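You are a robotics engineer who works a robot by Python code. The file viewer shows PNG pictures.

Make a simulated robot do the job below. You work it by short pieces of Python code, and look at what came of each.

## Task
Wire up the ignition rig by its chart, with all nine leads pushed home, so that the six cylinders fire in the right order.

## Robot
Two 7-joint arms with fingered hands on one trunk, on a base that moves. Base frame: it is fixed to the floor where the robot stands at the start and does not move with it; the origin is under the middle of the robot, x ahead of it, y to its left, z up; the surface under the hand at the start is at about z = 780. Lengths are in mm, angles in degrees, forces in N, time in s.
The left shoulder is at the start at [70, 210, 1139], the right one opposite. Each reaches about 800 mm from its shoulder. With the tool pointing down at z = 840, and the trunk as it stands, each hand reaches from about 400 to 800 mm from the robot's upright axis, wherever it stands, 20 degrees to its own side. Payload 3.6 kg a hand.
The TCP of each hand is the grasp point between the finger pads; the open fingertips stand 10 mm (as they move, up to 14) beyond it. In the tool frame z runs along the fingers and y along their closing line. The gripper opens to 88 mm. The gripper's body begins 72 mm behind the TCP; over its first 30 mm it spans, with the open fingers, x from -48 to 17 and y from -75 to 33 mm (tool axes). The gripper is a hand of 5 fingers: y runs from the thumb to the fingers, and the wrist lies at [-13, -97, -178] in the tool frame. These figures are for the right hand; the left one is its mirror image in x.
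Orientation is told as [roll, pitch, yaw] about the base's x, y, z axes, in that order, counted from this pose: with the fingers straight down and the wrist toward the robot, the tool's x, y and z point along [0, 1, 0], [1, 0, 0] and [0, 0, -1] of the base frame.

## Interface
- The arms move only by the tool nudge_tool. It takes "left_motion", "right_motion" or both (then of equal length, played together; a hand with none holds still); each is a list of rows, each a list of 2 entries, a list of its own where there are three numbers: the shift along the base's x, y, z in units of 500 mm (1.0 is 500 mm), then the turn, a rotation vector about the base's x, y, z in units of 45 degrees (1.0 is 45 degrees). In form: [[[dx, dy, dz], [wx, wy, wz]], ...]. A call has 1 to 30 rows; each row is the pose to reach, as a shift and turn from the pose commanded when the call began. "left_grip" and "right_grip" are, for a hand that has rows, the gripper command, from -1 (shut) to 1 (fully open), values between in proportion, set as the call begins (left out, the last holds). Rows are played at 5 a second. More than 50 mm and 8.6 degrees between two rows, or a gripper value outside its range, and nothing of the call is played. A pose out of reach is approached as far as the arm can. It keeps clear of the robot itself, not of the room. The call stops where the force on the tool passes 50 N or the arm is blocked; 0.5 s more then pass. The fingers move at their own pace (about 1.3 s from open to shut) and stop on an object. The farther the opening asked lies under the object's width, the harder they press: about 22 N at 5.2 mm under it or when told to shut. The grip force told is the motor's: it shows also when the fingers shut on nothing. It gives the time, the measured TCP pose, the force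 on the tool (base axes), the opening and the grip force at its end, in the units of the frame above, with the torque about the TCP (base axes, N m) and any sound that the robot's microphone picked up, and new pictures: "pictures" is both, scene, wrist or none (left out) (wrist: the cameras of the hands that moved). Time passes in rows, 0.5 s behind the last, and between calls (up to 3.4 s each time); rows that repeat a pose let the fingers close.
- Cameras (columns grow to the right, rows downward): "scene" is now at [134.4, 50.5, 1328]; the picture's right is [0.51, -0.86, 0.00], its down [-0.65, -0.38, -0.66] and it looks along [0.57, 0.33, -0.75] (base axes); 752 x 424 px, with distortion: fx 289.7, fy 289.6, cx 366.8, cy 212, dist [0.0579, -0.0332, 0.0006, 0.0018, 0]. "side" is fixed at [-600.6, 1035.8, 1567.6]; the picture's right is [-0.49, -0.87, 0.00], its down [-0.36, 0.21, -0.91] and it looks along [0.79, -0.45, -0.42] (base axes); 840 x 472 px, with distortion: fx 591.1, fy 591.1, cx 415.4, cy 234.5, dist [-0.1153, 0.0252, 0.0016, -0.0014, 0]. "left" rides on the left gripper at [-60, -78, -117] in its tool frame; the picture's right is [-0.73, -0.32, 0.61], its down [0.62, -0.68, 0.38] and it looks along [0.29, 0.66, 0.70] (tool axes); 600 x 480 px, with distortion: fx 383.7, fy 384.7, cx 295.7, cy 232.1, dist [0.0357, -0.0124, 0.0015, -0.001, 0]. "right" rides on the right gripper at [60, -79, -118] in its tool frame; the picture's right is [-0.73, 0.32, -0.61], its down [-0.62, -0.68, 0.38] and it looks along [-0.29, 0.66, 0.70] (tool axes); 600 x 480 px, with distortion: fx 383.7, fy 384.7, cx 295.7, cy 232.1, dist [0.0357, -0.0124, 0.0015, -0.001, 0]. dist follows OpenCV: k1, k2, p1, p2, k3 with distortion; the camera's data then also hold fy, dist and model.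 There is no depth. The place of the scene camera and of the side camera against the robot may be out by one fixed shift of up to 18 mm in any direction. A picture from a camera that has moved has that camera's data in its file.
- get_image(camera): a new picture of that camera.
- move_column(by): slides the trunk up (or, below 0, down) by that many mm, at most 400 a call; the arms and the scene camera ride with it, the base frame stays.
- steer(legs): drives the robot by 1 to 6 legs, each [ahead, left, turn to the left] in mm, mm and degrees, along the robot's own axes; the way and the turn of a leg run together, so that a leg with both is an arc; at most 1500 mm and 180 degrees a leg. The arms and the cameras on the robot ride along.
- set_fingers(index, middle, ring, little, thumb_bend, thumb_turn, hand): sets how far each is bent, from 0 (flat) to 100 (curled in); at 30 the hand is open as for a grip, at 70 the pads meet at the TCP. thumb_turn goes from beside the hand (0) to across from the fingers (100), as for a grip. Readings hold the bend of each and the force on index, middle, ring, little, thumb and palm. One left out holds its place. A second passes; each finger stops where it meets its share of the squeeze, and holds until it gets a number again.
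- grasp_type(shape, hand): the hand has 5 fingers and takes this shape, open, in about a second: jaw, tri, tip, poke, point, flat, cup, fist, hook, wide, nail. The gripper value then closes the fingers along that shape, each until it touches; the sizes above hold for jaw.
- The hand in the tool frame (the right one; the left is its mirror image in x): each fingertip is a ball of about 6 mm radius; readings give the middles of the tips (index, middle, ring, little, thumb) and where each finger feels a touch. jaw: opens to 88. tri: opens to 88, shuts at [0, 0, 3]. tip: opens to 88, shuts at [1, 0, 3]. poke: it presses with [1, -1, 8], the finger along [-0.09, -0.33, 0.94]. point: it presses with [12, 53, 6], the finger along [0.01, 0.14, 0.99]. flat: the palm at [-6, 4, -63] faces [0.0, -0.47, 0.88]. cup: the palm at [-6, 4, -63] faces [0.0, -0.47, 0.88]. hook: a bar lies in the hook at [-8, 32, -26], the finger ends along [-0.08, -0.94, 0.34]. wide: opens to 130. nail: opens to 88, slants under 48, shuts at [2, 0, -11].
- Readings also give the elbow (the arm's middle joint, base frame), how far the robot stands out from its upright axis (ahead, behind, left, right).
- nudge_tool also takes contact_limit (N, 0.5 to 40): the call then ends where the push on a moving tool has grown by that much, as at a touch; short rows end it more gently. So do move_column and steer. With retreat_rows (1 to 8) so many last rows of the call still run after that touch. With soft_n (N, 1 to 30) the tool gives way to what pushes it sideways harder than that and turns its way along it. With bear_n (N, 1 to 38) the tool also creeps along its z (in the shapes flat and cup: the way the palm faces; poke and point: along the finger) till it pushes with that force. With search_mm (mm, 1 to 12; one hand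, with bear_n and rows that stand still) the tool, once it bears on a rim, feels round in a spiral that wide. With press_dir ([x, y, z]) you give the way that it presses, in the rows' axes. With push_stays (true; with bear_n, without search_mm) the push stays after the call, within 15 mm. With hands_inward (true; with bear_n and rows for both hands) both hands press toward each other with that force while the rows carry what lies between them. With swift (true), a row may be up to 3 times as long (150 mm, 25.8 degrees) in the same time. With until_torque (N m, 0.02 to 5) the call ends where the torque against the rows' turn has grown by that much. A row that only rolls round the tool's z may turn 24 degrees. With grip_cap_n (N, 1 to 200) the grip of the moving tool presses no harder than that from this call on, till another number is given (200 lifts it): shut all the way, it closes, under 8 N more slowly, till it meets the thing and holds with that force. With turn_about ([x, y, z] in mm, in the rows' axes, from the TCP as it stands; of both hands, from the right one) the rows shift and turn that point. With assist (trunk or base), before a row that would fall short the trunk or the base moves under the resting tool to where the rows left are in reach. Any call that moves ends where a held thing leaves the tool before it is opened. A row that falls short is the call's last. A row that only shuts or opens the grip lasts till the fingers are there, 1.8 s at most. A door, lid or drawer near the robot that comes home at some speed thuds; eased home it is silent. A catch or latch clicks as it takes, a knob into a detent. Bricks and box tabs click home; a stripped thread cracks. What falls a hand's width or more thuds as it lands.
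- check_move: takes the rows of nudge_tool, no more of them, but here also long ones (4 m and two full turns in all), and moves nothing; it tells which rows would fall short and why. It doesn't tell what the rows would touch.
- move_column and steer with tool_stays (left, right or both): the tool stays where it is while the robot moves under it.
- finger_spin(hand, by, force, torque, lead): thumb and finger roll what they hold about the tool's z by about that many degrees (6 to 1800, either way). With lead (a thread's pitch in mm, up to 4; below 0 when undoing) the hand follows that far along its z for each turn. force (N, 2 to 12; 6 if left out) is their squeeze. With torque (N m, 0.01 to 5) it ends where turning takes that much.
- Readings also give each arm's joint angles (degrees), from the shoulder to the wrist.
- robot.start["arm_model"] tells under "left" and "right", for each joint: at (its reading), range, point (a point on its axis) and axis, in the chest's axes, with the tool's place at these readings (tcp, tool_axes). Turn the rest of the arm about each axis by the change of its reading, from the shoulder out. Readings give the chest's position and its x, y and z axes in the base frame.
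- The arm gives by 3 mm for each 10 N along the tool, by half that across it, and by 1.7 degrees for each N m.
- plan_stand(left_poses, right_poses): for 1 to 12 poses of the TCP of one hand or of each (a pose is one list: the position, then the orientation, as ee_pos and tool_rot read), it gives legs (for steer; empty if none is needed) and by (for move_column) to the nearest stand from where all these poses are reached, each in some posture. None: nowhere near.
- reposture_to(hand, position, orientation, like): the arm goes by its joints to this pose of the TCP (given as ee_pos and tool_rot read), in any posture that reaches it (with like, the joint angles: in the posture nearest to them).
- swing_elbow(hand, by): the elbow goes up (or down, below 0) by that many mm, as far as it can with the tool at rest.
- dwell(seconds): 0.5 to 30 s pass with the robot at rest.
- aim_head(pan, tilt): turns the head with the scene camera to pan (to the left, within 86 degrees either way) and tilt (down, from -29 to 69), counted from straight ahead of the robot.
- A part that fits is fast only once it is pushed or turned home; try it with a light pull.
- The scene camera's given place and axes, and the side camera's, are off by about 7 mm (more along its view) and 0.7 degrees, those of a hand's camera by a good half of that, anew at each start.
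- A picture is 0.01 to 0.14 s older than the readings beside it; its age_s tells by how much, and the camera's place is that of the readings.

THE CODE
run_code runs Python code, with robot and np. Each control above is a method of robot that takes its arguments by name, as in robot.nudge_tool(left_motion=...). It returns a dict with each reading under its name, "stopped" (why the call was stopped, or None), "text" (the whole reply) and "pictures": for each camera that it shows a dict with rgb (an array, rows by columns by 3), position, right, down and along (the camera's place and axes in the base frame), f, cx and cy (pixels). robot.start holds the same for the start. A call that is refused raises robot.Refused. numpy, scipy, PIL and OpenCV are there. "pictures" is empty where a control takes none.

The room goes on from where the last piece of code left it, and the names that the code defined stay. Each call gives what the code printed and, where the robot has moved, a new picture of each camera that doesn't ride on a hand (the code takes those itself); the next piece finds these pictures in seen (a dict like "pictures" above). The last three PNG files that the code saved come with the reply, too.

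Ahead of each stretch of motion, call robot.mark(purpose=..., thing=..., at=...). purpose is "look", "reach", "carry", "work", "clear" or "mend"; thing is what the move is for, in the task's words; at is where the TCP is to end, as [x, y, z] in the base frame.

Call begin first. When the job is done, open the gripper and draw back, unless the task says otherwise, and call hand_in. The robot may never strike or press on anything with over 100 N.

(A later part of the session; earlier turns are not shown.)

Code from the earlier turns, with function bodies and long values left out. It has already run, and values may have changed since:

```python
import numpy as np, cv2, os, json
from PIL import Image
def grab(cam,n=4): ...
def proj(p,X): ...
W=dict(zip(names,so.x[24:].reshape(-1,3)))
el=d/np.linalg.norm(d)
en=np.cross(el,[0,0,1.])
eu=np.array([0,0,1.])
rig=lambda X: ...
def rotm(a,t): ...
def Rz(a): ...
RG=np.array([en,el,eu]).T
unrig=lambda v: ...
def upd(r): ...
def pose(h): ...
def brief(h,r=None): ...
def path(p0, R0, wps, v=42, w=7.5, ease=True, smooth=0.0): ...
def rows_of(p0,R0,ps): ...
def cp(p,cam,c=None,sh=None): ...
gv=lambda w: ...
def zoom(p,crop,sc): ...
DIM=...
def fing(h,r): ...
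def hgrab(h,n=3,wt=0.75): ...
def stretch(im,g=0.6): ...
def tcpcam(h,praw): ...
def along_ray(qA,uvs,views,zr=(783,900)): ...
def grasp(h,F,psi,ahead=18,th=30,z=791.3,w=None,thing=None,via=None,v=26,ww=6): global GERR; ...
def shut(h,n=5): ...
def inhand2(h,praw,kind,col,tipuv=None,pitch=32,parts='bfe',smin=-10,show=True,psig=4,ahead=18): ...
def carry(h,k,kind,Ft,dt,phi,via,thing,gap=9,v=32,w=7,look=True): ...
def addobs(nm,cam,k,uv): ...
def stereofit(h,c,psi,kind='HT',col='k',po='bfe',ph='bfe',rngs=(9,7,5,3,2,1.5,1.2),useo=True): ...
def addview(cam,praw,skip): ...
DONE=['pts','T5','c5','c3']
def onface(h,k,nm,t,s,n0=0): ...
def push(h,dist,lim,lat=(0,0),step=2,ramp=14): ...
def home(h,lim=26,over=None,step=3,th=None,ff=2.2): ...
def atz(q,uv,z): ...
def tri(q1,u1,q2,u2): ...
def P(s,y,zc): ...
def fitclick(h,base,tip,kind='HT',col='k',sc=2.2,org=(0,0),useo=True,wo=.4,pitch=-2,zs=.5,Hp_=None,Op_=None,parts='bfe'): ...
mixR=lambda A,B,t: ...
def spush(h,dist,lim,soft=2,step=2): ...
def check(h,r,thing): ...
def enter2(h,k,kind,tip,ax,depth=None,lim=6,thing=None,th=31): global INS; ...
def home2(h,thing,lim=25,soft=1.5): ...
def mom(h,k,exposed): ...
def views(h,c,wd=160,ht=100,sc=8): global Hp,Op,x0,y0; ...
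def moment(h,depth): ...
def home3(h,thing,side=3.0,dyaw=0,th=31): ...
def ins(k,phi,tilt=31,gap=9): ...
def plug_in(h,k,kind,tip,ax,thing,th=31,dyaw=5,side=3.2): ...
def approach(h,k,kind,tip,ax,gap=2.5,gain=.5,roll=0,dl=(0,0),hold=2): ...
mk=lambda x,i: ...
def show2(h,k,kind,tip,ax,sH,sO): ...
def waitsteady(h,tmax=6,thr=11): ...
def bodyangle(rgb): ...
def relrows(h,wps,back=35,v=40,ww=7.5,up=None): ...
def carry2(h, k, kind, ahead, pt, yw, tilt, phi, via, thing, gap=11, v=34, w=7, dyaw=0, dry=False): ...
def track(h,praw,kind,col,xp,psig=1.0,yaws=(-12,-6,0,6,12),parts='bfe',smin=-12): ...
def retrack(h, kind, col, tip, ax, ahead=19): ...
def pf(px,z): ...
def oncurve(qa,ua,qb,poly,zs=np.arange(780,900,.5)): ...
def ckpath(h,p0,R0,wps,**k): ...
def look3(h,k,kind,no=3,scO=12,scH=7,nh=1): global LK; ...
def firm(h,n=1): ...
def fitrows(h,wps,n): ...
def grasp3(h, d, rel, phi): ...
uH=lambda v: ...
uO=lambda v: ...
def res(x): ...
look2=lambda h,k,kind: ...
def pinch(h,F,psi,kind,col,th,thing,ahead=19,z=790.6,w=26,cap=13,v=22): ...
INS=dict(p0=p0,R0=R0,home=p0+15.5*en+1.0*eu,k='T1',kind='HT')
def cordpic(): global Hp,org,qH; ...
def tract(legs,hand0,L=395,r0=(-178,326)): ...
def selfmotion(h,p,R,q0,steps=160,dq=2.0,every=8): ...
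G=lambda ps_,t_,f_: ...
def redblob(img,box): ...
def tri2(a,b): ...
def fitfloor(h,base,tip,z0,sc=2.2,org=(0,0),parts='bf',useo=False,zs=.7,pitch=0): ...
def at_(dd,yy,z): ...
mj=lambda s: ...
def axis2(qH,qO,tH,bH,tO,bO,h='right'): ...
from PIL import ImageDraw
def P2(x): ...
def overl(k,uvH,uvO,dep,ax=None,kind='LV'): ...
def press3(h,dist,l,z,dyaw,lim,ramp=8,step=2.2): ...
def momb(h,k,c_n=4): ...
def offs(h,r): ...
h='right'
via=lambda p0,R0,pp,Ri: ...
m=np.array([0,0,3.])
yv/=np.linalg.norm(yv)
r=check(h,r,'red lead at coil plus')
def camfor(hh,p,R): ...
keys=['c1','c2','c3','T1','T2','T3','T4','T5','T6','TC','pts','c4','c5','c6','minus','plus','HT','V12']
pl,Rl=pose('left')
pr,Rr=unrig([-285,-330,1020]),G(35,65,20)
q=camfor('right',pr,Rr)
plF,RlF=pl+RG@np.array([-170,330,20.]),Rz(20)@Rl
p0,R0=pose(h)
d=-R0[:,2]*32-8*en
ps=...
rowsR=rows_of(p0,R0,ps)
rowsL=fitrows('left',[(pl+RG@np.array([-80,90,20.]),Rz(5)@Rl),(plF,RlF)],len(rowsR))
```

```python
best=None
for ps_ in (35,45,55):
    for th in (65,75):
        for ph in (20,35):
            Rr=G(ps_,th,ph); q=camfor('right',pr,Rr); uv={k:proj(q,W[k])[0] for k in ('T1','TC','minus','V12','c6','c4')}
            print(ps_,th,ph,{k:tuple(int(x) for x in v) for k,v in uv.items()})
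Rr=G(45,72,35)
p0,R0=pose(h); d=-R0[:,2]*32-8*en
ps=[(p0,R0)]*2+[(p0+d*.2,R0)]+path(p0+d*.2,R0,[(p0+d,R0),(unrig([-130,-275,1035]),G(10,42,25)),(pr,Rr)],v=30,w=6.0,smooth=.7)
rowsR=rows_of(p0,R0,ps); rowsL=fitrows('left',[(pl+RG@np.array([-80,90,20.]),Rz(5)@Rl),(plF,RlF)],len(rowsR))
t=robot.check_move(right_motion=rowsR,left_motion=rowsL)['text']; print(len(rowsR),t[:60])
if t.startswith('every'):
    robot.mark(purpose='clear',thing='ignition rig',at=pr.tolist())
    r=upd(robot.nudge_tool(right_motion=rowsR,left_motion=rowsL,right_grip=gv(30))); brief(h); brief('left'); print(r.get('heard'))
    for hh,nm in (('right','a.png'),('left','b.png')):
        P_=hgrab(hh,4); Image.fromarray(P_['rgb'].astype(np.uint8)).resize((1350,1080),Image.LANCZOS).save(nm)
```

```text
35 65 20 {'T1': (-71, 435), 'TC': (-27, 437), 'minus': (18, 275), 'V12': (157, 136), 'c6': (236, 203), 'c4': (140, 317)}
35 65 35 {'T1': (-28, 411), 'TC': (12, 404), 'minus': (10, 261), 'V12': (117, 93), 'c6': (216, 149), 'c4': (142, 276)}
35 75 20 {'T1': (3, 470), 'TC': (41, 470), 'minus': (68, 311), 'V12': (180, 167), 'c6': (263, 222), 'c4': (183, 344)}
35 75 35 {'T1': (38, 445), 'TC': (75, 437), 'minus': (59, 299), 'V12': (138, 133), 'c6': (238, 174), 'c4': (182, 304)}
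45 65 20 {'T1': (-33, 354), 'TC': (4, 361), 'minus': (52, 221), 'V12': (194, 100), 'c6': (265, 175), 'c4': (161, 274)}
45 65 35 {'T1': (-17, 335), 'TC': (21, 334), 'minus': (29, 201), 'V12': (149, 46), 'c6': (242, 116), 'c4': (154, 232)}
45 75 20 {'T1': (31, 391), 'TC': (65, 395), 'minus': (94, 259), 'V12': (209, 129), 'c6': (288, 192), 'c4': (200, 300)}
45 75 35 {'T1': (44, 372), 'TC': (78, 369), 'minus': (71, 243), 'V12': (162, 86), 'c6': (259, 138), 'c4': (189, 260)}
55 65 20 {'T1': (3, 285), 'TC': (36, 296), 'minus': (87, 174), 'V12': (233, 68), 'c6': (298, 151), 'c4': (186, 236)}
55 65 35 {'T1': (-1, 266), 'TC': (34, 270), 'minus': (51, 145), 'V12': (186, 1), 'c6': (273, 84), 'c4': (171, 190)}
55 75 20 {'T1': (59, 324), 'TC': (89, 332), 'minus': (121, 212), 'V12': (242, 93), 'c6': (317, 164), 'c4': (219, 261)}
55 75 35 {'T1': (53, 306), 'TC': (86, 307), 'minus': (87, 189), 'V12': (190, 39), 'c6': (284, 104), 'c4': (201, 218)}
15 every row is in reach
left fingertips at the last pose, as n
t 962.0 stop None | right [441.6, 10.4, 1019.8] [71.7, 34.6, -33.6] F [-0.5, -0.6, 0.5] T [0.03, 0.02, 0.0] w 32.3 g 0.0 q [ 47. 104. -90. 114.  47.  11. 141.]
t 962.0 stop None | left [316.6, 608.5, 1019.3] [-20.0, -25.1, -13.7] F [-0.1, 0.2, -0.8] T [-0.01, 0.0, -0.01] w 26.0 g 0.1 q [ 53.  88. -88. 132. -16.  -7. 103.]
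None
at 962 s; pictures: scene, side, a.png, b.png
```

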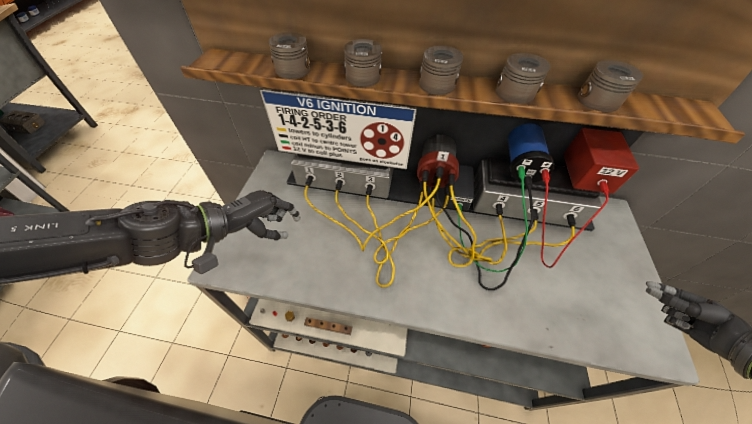

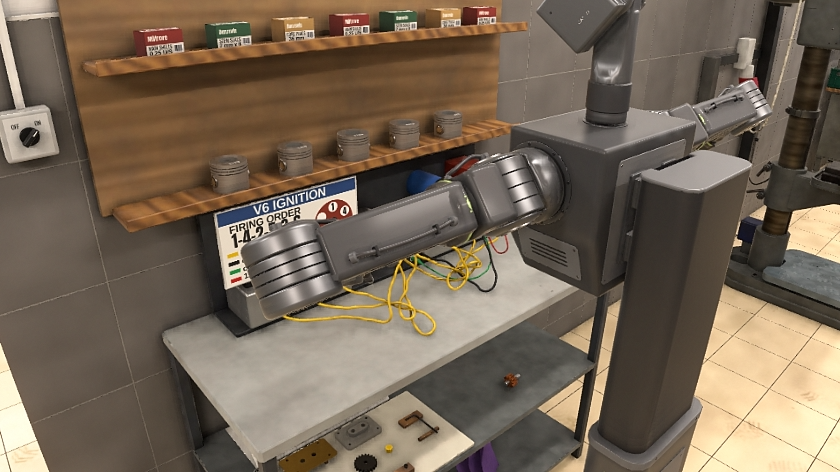

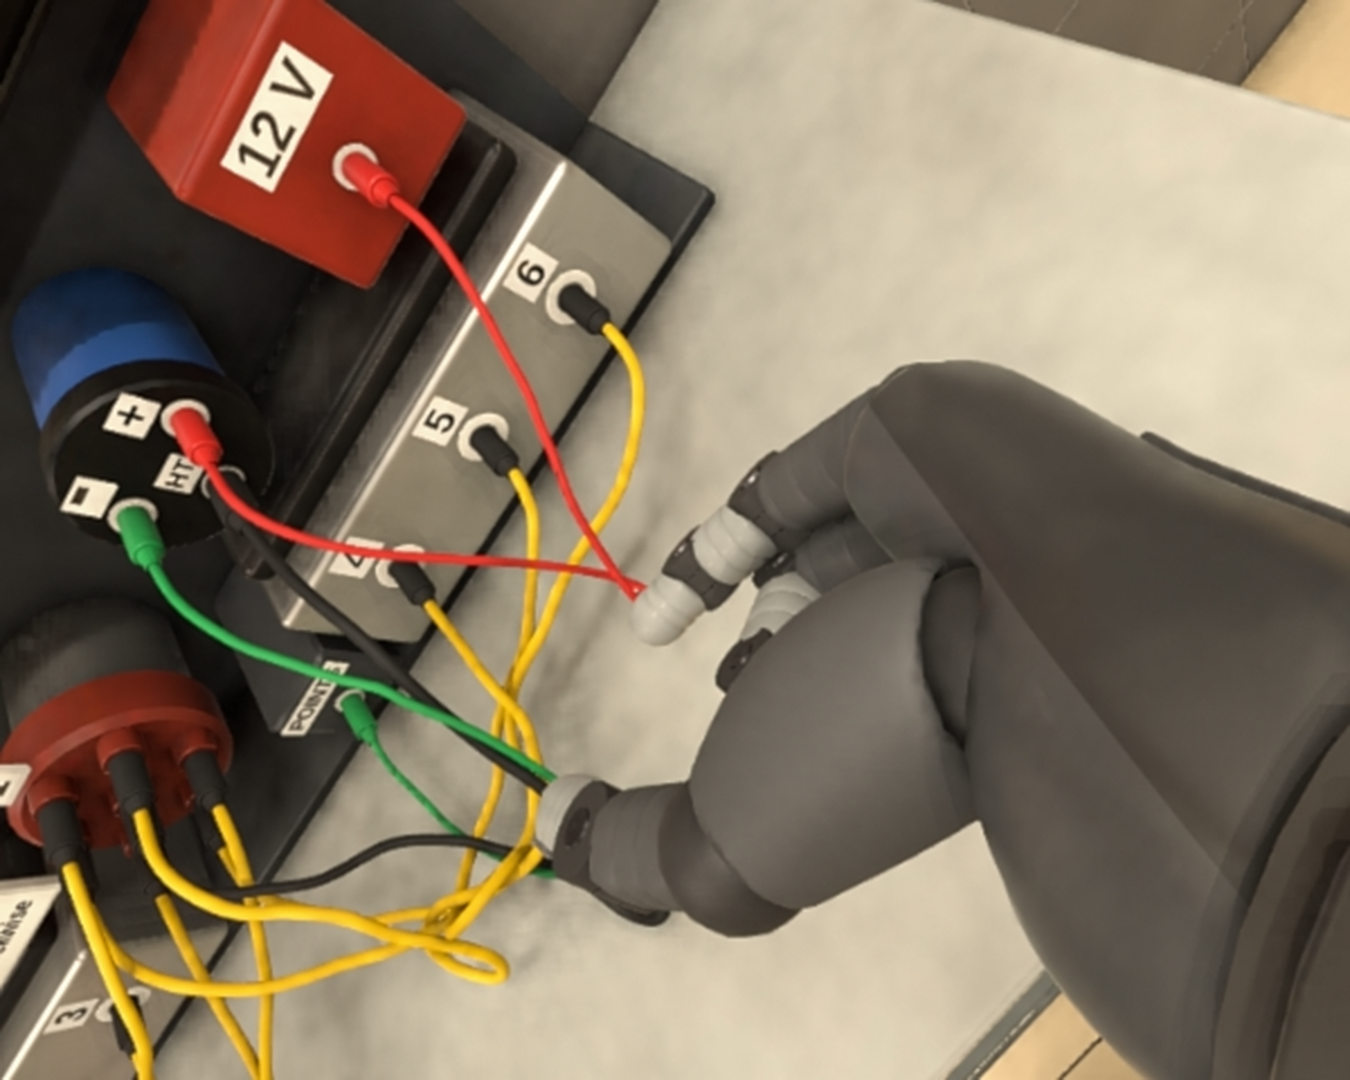

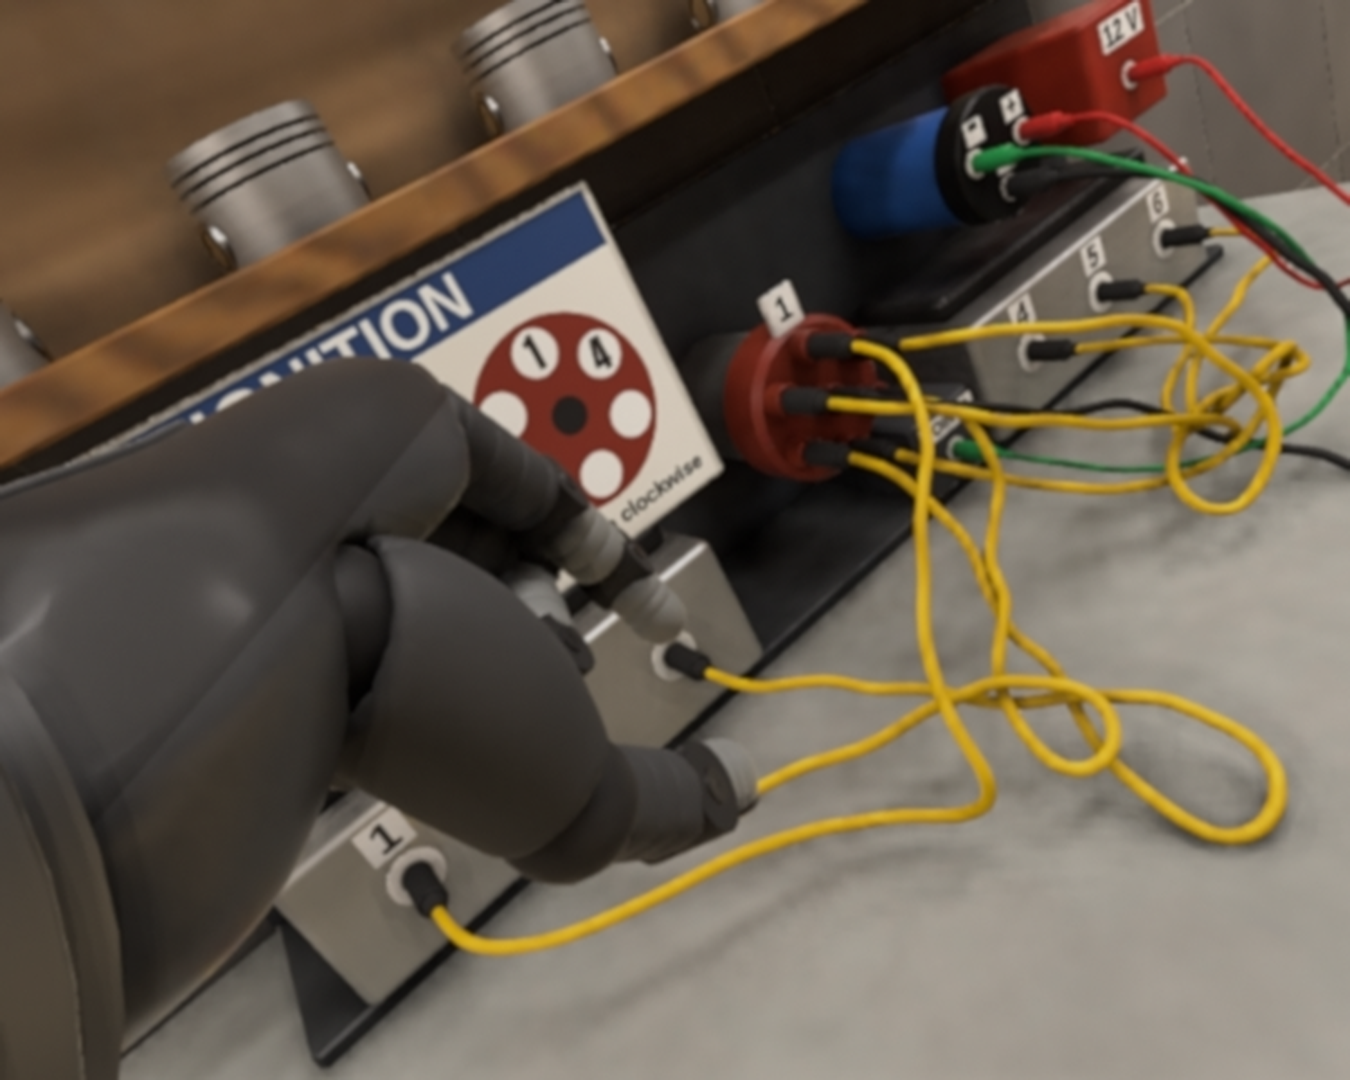

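```python
PR=hgrab('right',6); PL=hgrab('left',6); qR=tcpcam('right',PR); qL=tcpcam('left',PL)
SC=grab('scene',6); qS=cp(SC,'scene')
def tile(P_,q,k,sc=8,half=(24,20)):
    kind='LV' if k in ('pts','minus','plus','V12') else 'HT'; D=DIM[kind]
    c=proj(q,W[k]-15*en)[0]; x0,y0=int(c[0]-half[0]),int(c[1]-half[1]); H_,W_=P_['rgb'].shape[:2]
    x0=int(np.clip(x0,0,W_-2*half[0])); y0=int(np.clip(y0,0,H_-2*half[1]))
    im=Image.fromarray(stretch(zoom(P_,(x0,y0,x0+2*half[0],y0+2*half[1]),sc),.7)); d=ImageDraw.Draw(im)
    P2=lambda x:tuple((proj(q,x)[0]-np.array([x0,y0])+.5)*sc)
    for s,rr in ((0,D['rb']),(D['lb']+10,D['r2'])):
        d.line([P2(W[k]-s*en+rr*(np.cos(a)*el+np.sin(a)*eu)) for a in np.linspace(0,2*np.pi,30)],fill=(0,255,255),width=1)
    d.text((4,4),k,fill=(255,0,255)); return np.array(im)
A=[tile(PR,qR,k,sc=5,half=(30,30)) for k in ('V12','plus','minus','HT','pts','c4','c5','c6','T1','T4','T2','TC')]
Image.fromarray(np.vstack([np.hstack(A[i:i+4]) for i in (0,4,8)])).save('a.png')
B=[tile(PL,qL,k,sc=5,half=(30,30)) for k in ('c1','c3','T1','T6','T3','T5','TC','T4')]+[tile(SC,qS,k,sc=10,half=(15,15)) for k in ('c1','c2','c3','TC')]
Image.fromarray(np.vstack([np.hstack(B[i:i+4]) for i in (0,4,8)])).save('b.png')
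t1=zoom(PL,(470,110,600,240),6); t2=zoom(PR,(150,320,280,450),6); t3=zoom(SC,(435,215,513,293),10)
Image.fromarray(np.hstack([t1,t2,t3])).save('c.png')
```

```text
at 962 s; pictures: a.png, b.png
```

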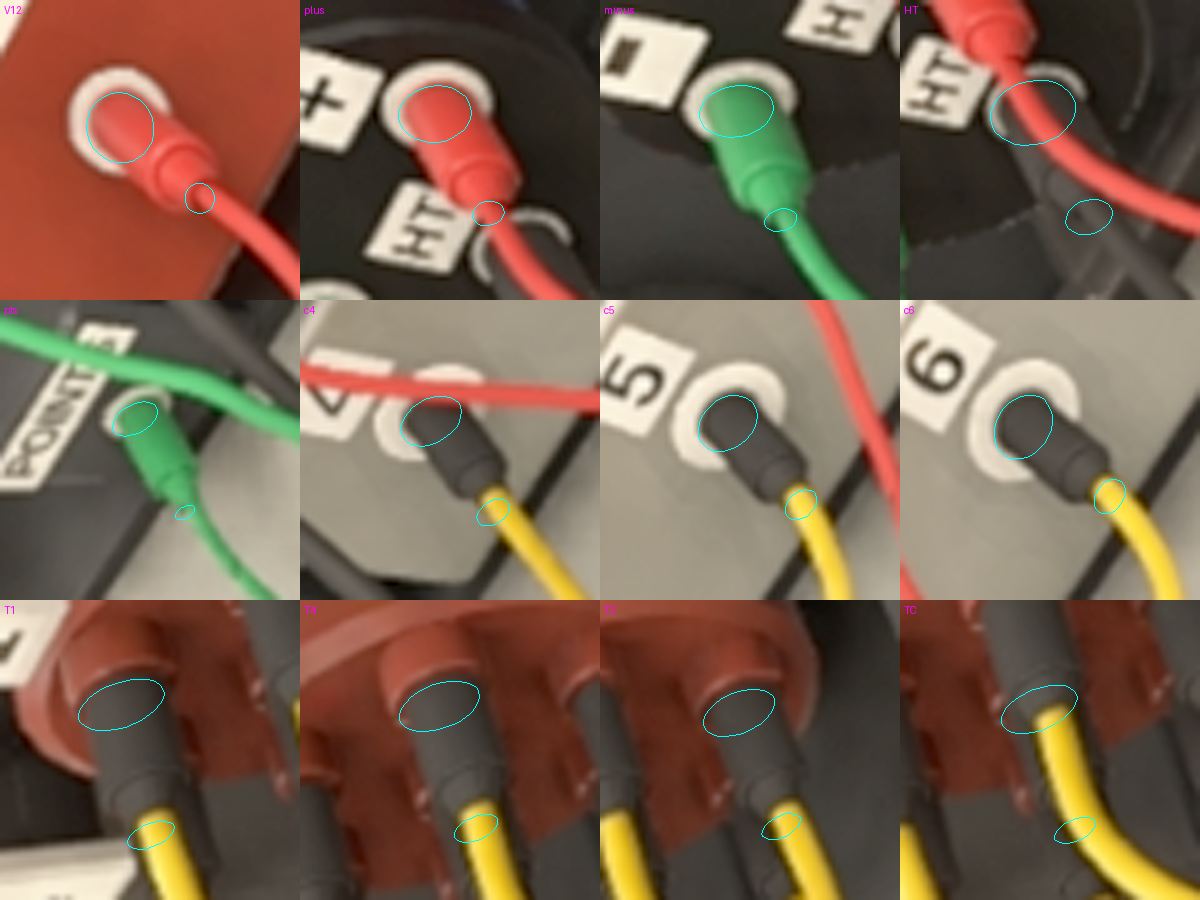

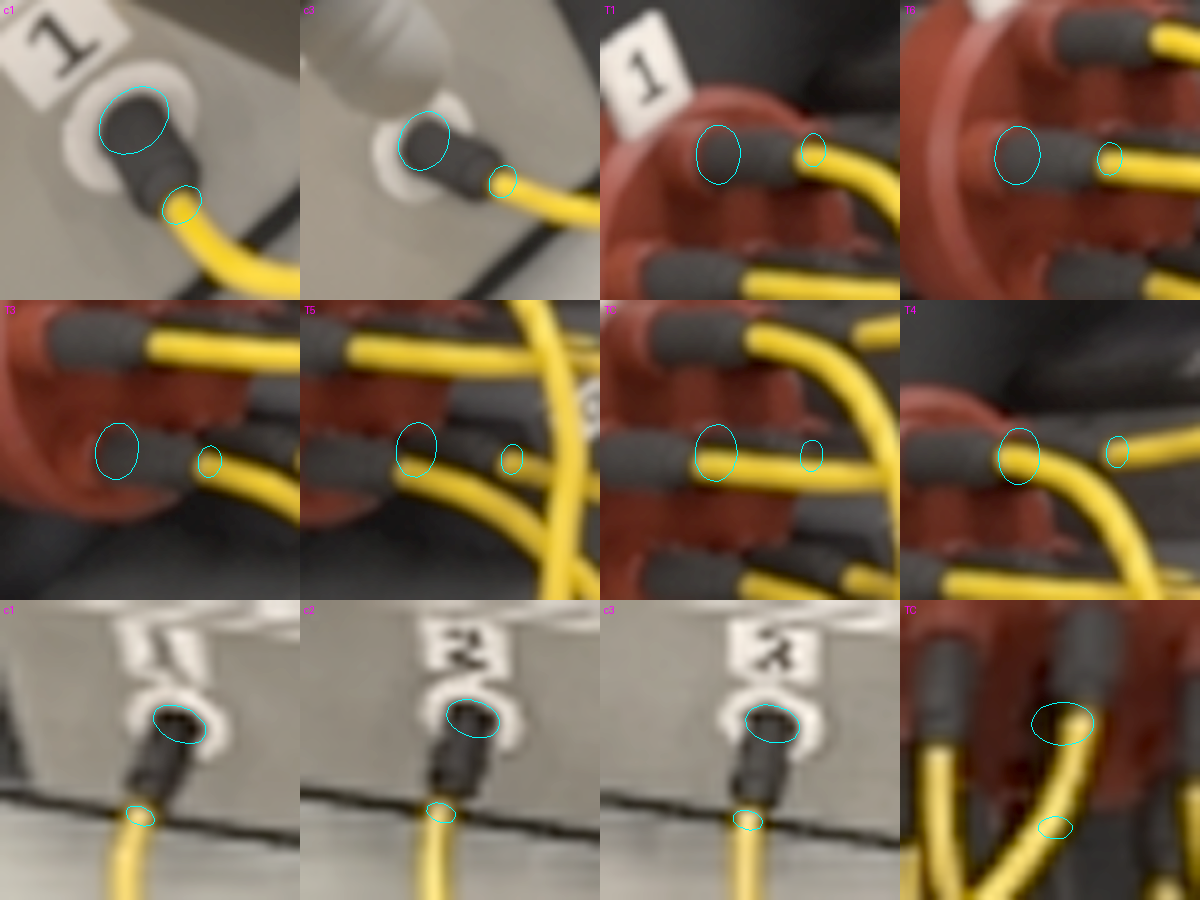

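```python
Image.fromarray(zoom(PL,(455,110,600,240),9)).save('a.png')
Image.fromarray(zoom(PR,(140,290,280,450),8)).save('b.png')
Image.fromarray(zoom(SC,(400,150,590,300),7)).save('c.png')
```

```text
at 962 s; pictures: a.png, b.png, c.png
```

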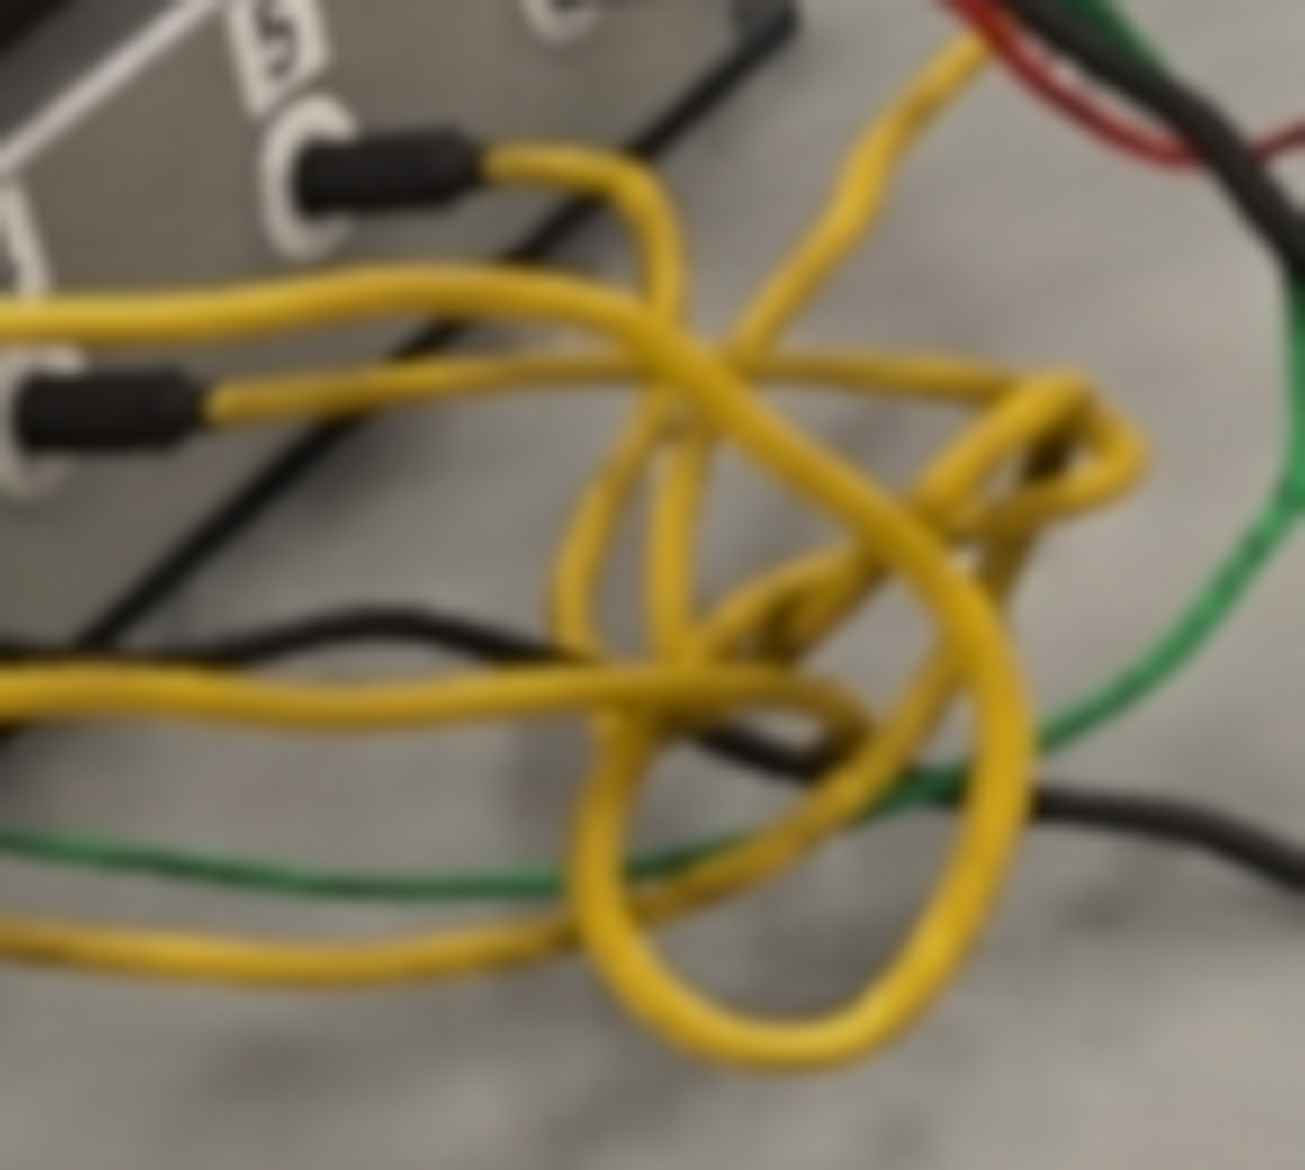

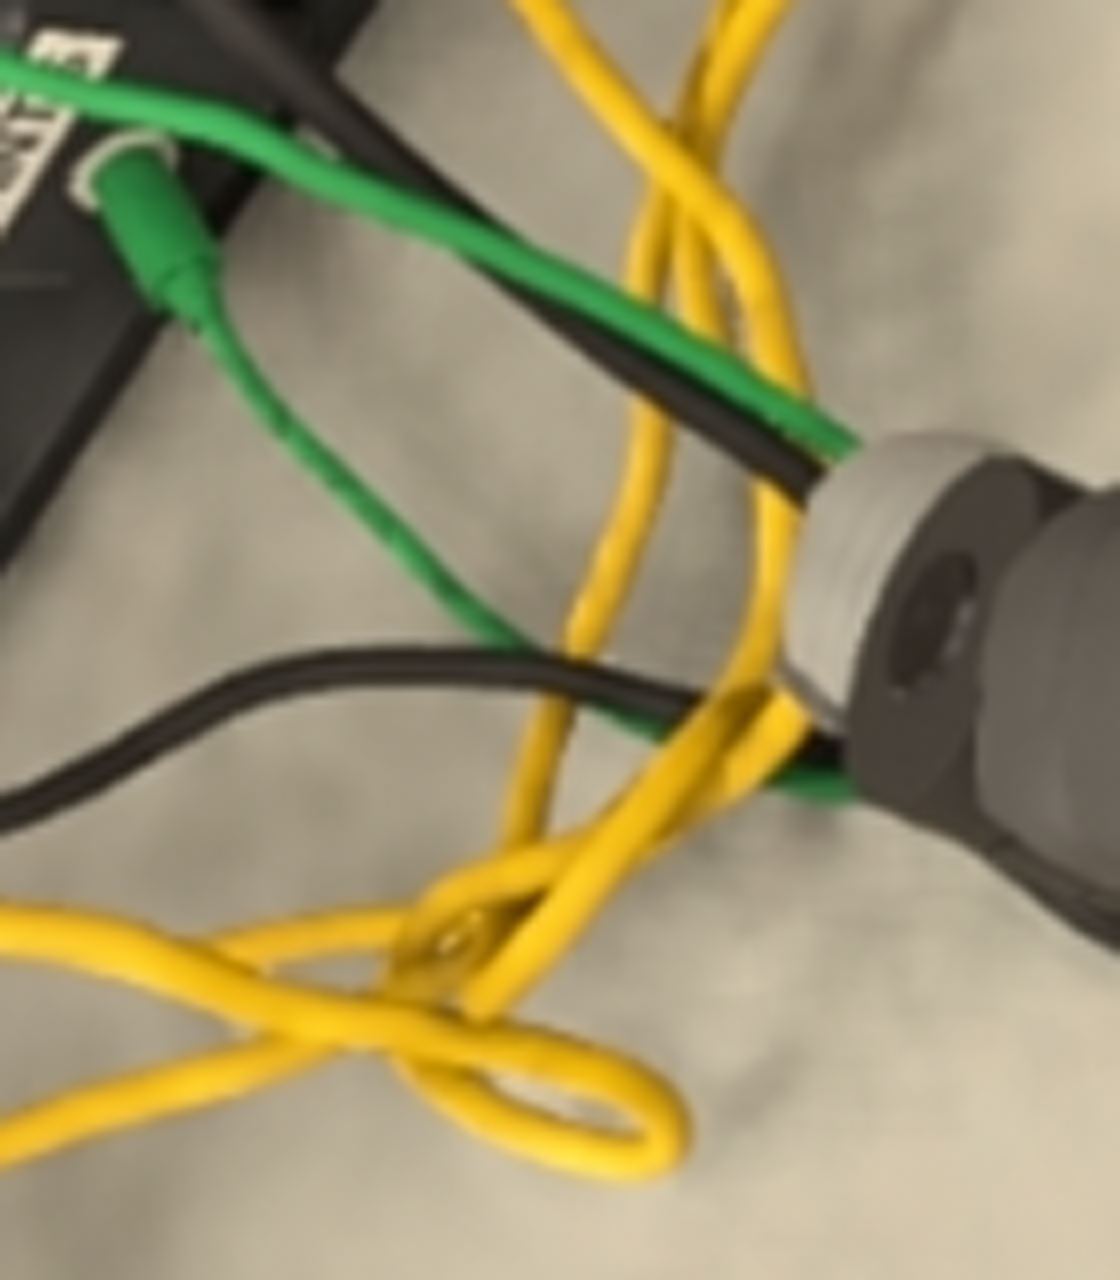

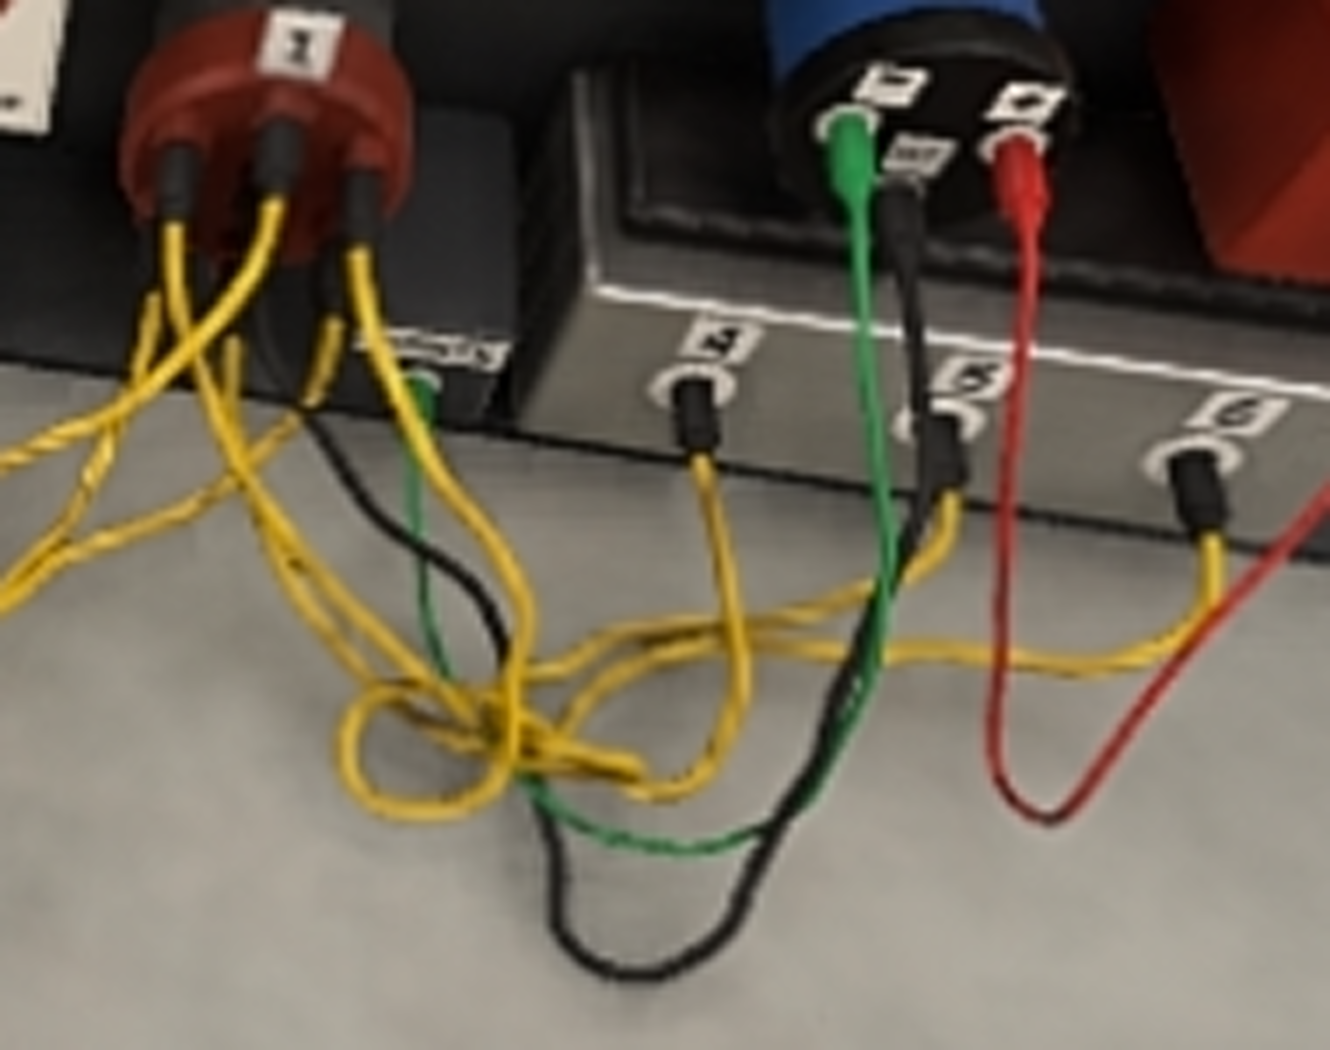

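Request:
hand_in()

```text
Handed in.
```

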